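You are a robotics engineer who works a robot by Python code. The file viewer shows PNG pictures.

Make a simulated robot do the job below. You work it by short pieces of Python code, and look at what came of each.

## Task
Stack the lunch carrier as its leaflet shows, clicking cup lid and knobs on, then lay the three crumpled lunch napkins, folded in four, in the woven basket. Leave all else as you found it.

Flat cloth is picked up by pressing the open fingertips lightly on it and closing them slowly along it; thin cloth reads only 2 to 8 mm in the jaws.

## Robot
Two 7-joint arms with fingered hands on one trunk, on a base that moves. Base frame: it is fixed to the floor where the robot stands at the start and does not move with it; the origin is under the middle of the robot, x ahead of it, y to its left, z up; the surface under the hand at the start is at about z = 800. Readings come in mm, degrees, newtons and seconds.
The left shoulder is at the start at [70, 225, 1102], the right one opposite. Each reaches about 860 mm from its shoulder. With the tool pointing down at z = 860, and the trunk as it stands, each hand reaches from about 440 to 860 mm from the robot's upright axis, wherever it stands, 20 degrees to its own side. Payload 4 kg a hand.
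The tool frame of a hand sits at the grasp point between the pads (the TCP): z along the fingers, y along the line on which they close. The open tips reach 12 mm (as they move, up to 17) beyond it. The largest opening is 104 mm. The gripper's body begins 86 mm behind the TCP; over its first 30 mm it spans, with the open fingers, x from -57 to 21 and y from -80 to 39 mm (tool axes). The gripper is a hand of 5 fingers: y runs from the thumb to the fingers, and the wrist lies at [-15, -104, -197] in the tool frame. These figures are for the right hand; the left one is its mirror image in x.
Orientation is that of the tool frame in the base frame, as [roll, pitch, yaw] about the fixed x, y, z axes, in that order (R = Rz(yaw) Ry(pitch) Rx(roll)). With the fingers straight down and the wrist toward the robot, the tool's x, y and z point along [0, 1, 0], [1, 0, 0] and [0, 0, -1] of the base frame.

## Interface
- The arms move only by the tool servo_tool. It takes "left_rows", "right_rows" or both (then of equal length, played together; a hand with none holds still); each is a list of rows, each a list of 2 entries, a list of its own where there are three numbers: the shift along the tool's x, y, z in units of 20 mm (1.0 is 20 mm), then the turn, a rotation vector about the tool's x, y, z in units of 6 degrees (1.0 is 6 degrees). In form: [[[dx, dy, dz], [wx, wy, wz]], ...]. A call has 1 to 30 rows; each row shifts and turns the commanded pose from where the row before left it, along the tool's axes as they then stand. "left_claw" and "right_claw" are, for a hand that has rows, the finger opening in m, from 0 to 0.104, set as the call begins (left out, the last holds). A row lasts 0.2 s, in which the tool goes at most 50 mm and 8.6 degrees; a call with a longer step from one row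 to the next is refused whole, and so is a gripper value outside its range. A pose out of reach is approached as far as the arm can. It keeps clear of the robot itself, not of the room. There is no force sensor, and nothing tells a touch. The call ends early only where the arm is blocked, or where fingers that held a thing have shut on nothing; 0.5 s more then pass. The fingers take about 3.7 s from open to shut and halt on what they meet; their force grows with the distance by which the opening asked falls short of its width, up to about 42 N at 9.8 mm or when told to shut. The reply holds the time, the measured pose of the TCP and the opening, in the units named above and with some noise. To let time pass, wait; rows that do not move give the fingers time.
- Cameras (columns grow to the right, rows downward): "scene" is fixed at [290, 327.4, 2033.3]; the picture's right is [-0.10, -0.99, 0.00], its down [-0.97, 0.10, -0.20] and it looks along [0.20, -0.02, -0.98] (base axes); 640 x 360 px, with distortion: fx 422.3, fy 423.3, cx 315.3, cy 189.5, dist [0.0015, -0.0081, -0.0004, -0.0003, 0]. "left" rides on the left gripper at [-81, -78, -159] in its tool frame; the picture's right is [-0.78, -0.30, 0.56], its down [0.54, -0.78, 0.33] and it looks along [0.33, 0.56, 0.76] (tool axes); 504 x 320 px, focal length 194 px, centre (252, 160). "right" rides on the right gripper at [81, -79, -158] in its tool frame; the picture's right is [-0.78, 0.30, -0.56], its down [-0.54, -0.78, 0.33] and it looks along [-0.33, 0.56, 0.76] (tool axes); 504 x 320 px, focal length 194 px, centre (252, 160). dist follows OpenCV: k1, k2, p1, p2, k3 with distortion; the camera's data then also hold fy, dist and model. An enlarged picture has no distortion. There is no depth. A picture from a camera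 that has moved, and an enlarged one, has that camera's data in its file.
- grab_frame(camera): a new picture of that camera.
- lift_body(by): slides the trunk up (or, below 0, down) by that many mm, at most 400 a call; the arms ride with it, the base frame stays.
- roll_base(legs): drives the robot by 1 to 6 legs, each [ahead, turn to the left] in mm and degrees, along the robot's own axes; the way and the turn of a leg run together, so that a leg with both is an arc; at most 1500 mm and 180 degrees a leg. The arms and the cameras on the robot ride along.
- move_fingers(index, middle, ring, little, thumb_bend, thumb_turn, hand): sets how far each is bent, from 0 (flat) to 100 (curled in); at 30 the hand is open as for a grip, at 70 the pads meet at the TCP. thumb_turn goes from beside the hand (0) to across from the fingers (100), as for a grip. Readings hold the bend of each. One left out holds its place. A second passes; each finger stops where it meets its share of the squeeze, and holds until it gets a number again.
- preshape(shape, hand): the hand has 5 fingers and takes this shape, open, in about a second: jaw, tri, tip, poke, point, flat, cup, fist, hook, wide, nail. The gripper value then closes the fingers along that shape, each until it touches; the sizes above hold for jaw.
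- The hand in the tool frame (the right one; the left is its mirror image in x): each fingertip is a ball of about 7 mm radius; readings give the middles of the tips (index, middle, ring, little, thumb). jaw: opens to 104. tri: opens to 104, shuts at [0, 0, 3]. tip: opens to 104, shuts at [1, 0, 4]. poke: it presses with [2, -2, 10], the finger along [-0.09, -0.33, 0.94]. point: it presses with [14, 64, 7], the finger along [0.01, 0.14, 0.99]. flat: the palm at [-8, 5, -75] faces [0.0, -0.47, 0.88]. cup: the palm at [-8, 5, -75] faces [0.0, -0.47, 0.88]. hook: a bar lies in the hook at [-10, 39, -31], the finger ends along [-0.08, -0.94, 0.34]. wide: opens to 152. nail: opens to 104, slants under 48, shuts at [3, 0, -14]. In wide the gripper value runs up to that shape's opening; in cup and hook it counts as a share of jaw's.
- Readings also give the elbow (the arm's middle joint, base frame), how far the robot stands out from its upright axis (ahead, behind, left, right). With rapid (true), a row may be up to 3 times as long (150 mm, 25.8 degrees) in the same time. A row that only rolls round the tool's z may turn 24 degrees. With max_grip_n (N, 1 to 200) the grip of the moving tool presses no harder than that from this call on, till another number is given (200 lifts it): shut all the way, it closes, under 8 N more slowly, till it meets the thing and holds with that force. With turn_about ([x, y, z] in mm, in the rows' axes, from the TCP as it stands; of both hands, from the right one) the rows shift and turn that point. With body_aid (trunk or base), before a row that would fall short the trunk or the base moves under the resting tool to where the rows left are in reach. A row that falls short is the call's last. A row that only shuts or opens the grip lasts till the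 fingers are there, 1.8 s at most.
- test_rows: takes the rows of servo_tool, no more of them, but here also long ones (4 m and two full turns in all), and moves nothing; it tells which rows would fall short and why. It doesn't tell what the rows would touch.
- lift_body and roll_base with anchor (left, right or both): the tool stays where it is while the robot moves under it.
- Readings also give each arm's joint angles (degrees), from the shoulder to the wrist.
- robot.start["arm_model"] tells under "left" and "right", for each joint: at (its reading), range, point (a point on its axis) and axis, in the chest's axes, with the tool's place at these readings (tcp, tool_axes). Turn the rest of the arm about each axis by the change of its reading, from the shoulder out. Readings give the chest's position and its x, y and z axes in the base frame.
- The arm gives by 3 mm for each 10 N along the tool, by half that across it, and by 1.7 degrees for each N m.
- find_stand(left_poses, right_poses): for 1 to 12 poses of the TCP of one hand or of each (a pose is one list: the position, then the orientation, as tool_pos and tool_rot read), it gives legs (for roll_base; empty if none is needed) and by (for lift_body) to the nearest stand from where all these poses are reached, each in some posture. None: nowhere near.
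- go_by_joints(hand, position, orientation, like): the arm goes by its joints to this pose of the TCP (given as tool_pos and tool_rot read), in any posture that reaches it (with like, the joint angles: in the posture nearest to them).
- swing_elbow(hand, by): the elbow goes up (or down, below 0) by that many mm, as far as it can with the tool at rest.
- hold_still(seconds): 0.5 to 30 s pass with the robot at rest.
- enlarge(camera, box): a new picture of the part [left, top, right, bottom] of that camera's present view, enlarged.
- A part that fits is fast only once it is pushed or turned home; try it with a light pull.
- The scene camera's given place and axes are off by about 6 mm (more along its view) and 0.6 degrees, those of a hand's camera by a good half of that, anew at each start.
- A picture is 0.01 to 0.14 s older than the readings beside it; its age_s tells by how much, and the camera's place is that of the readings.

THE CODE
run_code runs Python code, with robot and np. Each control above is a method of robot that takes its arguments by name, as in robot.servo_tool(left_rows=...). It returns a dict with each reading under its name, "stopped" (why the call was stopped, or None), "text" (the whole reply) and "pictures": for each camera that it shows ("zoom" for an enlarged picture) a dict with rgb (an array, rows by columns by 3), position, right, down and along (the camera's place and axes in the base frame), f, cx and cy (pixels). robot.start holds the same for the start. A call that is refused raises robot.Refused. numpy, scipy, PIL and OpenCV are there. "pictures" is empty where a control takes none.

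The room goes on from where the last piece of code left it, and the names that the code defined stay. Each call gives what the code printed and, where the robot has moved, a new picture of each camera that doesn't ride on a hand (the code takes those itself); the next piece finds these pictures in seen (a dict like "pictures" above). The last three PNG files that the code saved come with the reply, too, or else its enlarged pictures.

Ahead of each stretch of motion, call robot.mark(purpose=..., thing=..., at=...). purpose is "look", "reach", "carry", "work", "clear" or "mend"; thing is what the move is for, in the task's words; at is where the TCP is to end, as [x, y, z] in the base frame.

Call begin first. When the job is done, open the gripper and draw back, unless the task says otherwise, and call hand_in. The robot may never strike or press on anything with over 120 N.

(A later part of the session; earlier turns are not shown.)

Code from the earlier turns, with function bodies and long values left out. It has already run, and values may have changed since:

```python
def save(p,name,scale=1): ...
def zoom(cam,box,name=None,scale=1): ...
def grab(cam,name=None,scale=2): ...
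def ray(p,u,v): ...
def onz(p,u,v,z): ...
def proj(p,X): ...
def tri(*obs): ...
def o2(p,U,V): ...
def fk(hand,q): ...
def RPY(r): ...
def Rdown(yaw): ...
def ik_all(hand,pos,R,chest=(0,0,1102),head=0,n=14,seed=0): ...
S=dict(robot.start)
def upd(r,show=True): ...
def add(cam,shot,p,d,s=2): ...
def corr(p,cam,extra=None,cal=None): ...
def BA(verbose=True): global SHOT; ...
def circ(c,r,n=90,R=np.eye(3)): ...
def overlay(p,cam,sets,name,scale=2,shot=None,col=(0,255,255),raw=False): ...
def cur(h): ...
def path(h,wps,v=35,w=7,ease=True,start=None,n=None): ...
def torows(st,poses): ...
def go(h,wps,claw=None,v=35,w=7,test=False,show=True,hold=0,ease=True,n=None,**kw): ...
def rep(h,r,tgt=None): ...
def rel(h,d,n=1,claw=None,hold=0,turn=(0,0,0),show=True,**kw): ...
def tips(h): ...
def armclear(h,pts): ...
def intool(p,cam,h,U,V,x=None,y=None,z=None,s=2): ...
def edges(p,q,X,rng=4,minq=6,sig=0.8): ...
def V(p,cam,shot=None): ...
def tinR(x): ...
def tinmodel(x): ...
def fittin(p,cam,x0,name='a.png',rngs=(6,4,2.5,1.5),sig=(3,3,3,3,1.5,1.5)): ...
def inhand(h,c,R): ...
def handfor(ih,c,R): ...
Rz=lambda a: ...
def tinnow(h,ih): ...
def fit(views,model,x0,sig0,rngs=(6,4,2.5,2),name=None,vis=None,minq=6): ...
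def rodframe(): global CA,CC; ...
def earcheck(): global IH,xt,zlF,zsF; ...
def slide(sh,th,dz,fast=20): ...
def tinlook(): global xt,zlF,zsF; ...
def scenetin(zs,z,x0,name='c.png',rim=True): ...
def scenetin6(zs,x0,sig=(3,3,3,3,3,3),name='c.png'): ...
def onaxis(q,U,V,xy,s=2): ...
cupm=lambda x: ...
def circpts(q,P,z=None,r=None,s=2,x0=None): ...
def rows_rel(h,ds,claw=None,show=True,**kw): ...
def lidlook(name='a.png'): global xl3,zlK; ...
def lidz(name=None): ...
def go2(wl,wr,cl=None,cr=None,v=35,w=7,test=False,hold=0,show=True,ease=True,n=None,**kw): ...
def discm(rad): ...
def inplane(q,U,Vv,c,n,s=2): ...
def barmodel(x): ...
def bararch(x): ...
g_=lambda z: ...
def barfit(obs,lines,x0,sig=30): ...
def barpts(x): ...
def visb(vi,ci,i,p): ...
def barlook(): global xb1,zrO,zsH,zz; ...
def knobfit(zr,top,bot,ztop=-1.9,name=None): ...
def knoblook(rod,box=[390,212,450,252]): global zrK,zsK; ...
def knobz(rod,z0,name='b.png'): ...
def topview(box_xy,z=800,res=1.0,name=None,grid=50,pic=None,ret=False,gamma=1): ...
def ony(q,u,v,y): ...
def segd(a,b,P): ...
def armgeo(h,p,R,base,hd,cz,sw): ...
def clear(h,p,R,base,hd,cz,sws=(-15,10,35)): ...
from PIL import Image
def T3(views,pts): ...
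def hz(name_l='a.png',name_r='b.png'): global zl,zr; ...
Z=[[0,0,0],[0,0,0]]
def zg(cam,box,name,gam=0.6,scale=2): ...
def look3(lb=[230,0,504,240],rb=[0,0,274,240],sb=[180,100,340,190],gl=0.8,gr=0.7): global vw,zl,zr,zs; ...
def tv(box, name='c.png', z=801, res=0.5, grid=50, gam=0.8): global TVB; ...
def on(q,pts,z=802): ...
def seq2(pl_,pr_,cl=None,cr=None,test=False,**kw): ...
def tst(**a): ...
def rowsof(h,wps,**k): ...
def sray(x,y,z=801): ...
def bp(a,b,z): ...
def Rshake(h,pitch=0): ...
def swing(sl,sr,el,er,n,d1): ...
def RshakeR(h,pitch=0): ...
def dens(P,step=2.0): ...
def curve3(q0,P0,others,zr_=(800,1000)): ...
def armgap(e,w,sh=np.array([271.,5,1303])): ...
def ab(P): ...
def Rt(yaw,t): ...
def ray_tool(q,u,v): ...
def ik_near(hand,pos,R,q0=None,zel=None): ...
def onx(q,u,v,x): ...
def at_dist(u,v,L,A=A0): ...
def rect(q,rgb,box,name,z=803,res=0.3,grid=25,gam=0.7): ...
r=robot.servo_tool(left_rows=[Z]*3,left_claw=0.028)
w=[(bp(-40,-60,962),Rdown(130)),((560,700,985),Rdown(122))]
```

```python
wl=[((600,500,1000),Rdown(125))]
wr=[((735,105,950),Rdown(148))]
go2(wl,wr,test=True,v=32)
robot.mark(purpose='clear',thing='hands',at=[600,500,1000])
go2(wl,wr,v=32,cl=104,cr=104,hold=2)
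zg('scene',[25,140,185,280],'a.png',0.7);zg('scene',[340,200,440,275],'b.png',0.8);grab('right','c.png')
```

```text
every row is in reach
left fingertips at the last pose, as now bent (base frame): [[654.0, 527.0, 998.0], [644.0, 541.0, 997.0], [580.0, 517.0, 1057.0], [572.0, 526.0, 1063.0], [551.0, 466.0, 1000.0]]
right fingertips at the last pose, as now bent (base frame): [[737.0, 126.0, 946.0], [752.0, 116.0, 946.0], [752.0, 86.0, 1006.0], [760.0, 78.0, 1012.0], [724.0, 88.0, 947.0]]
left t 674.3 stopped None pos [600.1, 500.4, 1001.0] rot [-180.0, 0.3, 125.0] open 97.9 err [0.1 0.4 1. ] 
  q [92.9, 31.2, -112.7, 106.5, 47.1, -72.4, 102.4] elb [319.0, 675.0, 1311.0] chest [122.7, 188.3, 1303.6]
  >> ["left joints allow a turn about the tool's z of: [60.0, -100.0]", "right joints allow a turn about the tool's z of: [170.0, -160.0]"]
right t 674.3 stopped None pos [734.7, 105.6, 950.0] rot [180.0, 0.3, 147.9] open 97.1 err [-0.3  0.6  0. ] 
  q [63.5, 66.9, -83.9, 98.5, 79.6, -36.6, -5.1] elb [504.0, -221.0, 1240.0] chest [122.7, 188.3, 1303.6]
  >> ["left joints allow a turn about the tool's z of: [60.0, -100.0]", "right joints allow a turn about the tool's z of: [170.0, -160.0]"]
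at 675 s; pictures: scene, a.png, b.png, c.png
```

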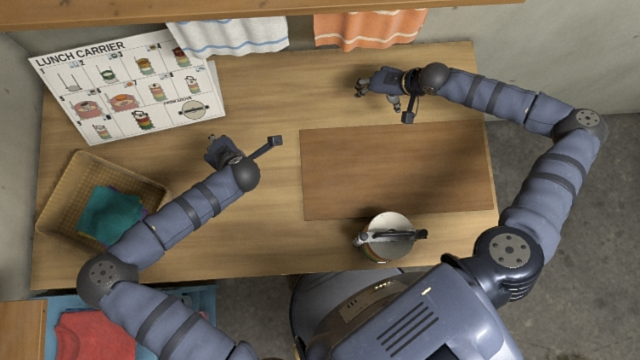

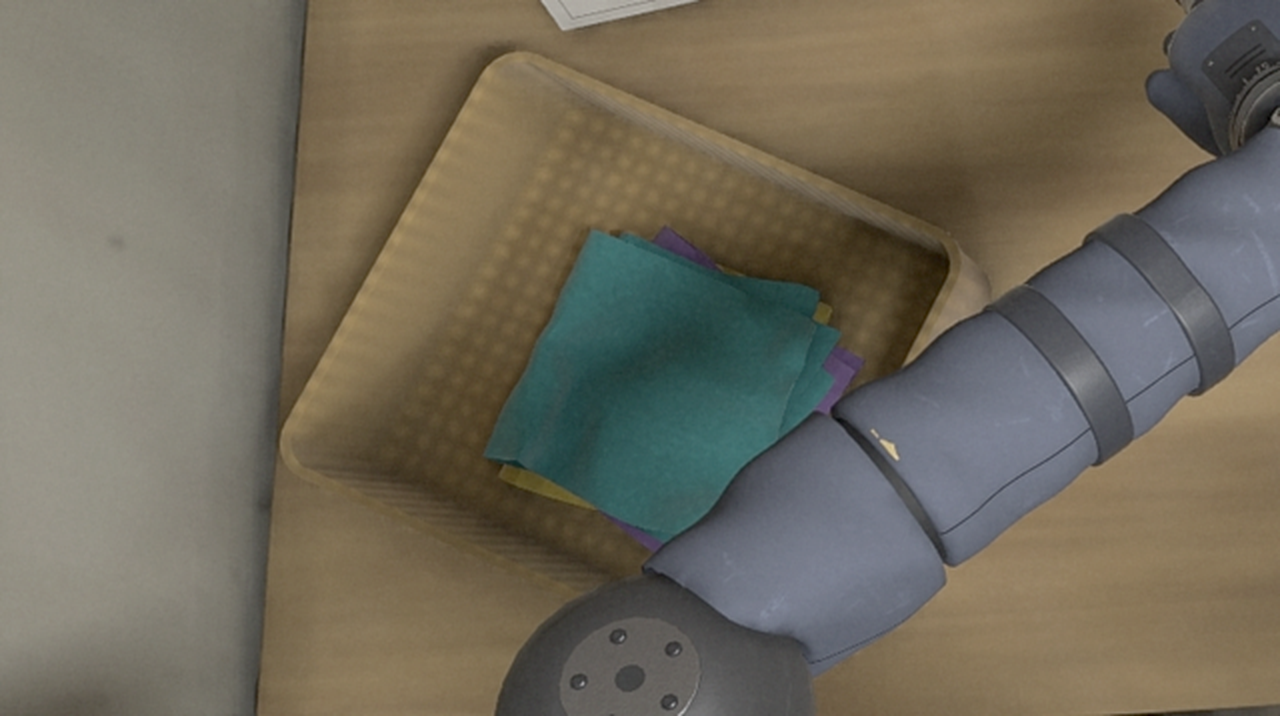

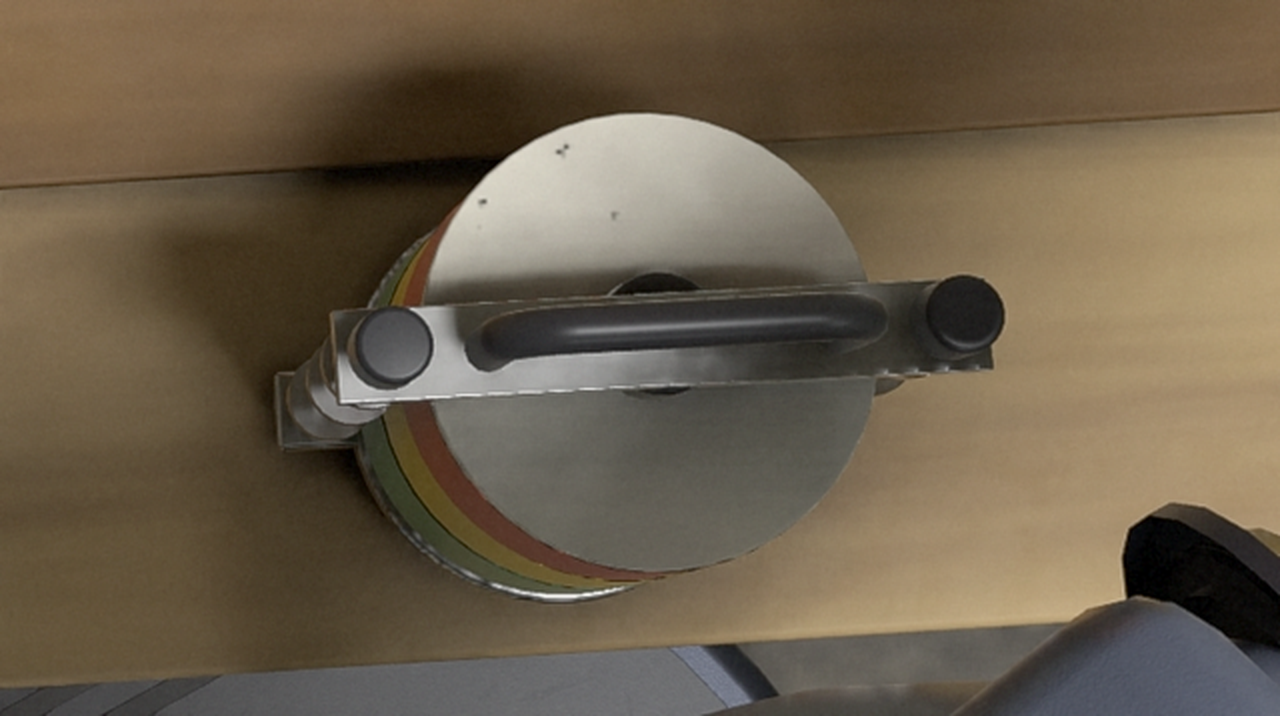

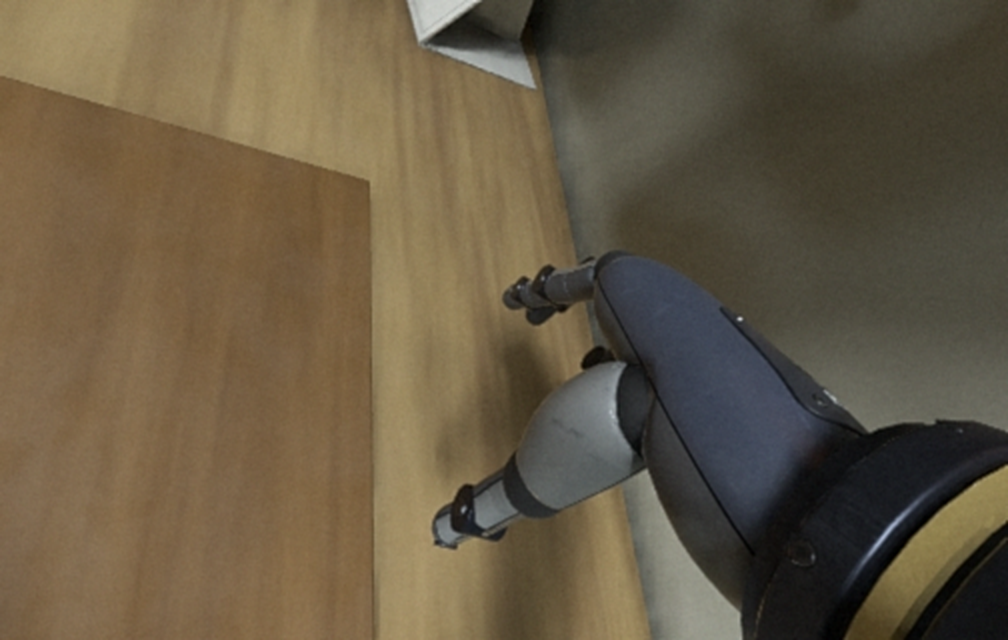

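```python
s0=robot.start['pictures']['scene']['rgb'];s1=robot.grab_frame(camera='scene')['pictures']['scene']['rgb']
Image.fromarray(np.vstack([s0,s1])).resize((1280,1440),Image.LANCZOS).save('a.png')
Image.fromarray(((s0.astype(float)+s1)/2).astype(np.uint8)).resize((1280,720),Image.LANCZOS).save('b.png')
tv([380,680,740,1040],'c.png',z=820,gam=0.7)
```

```text
tv: x=680-0.5*row, y=1040-0.5*col
at 679 s; pictures: a.png, b.png, c.png
```

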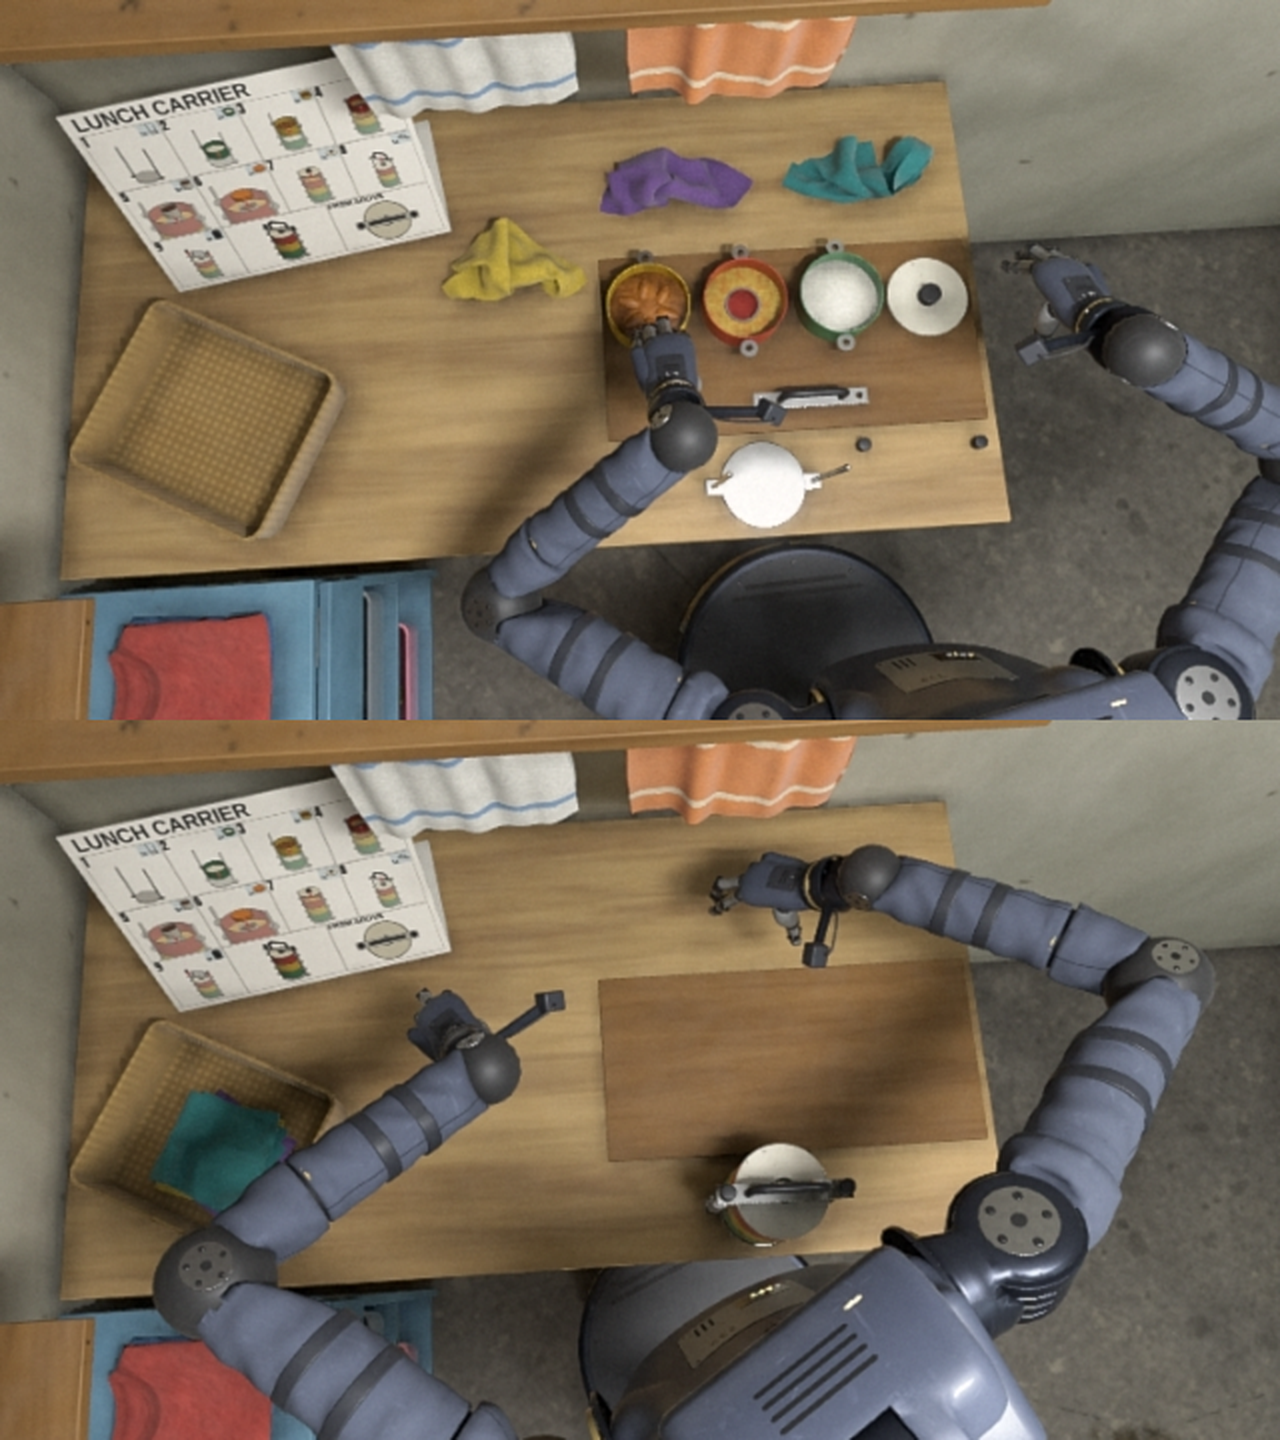

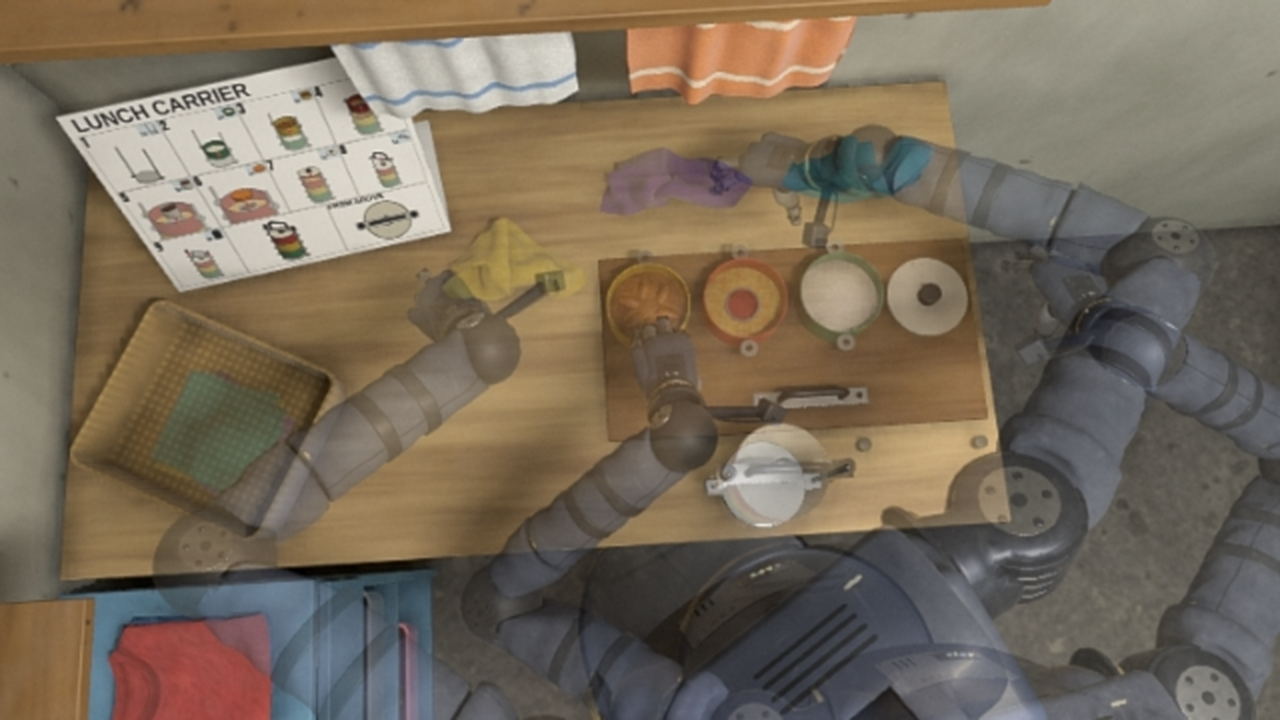

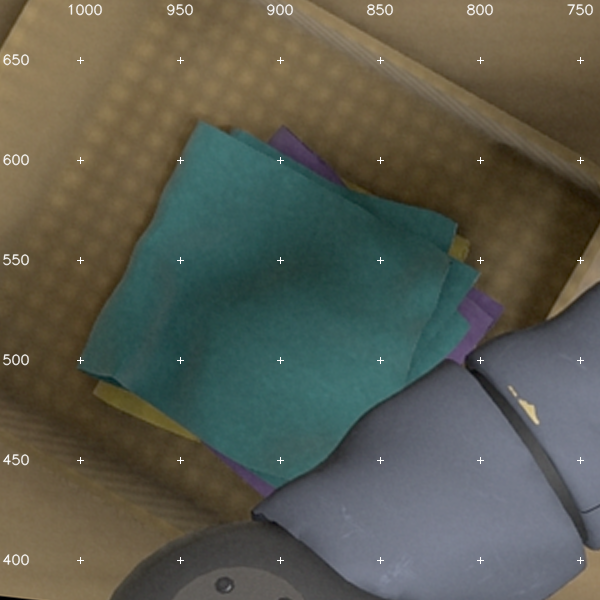

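```python
zg('scene',[115,190,160,228],'a.png',0.55);grab('left','b.png');zg('scene',[70,180,160,250],'c.png',0.55)
```

```text
at 681 s; pictures: a.png, b.png, c.png
```

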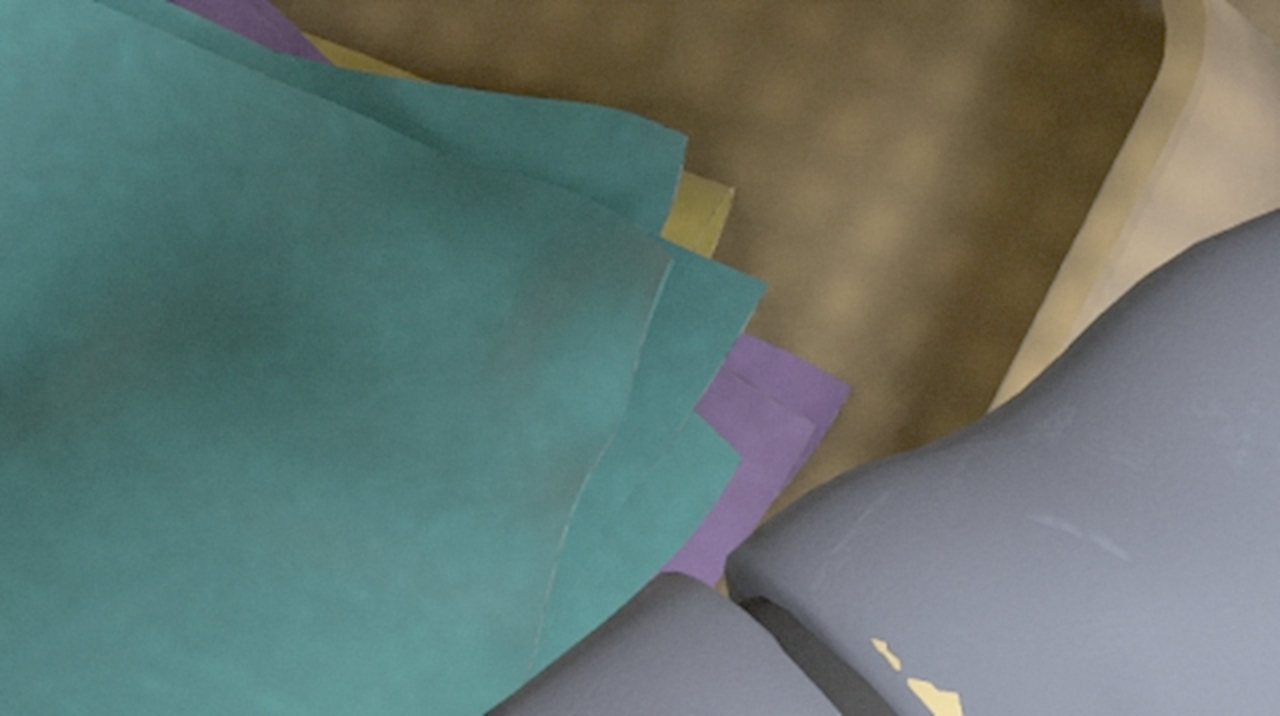

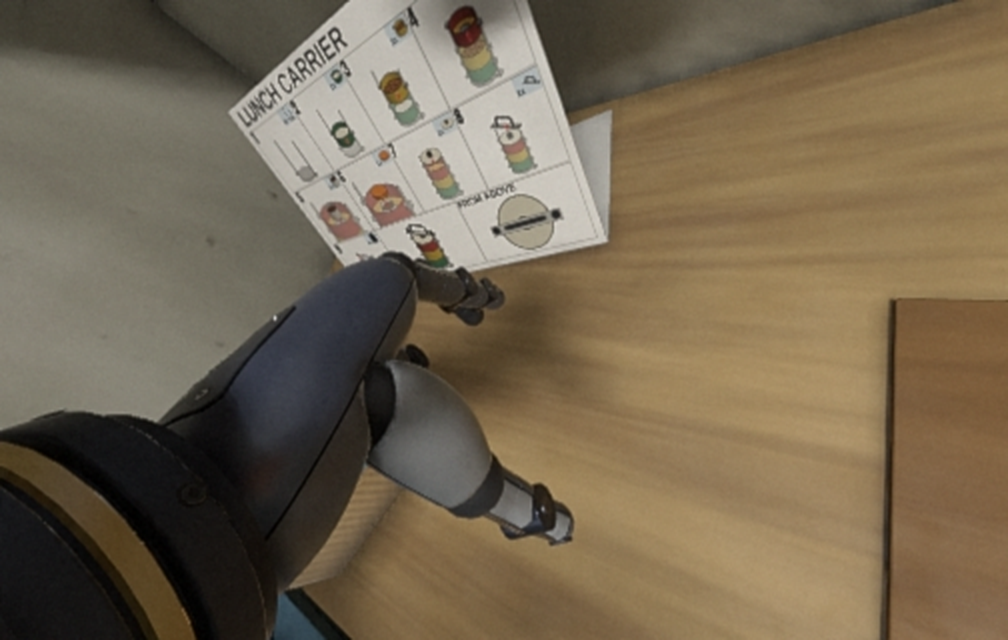

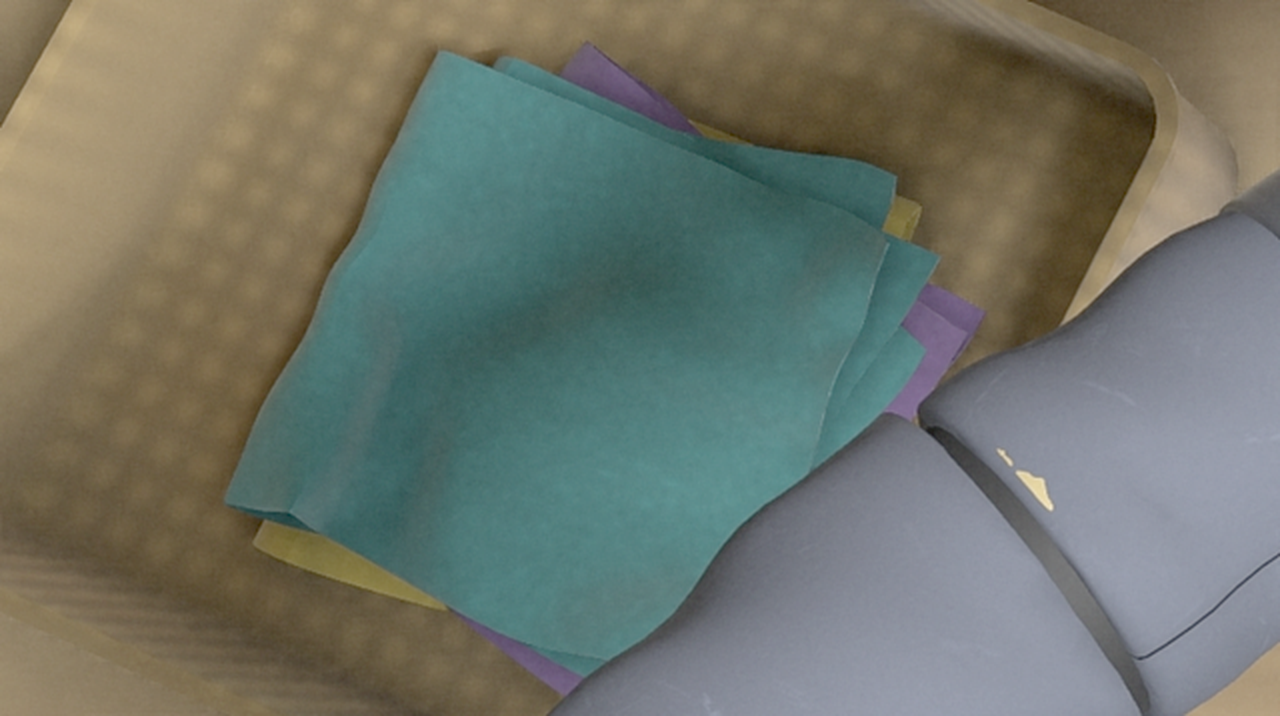

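Request:
hand_in()

```text
Handed in.
```

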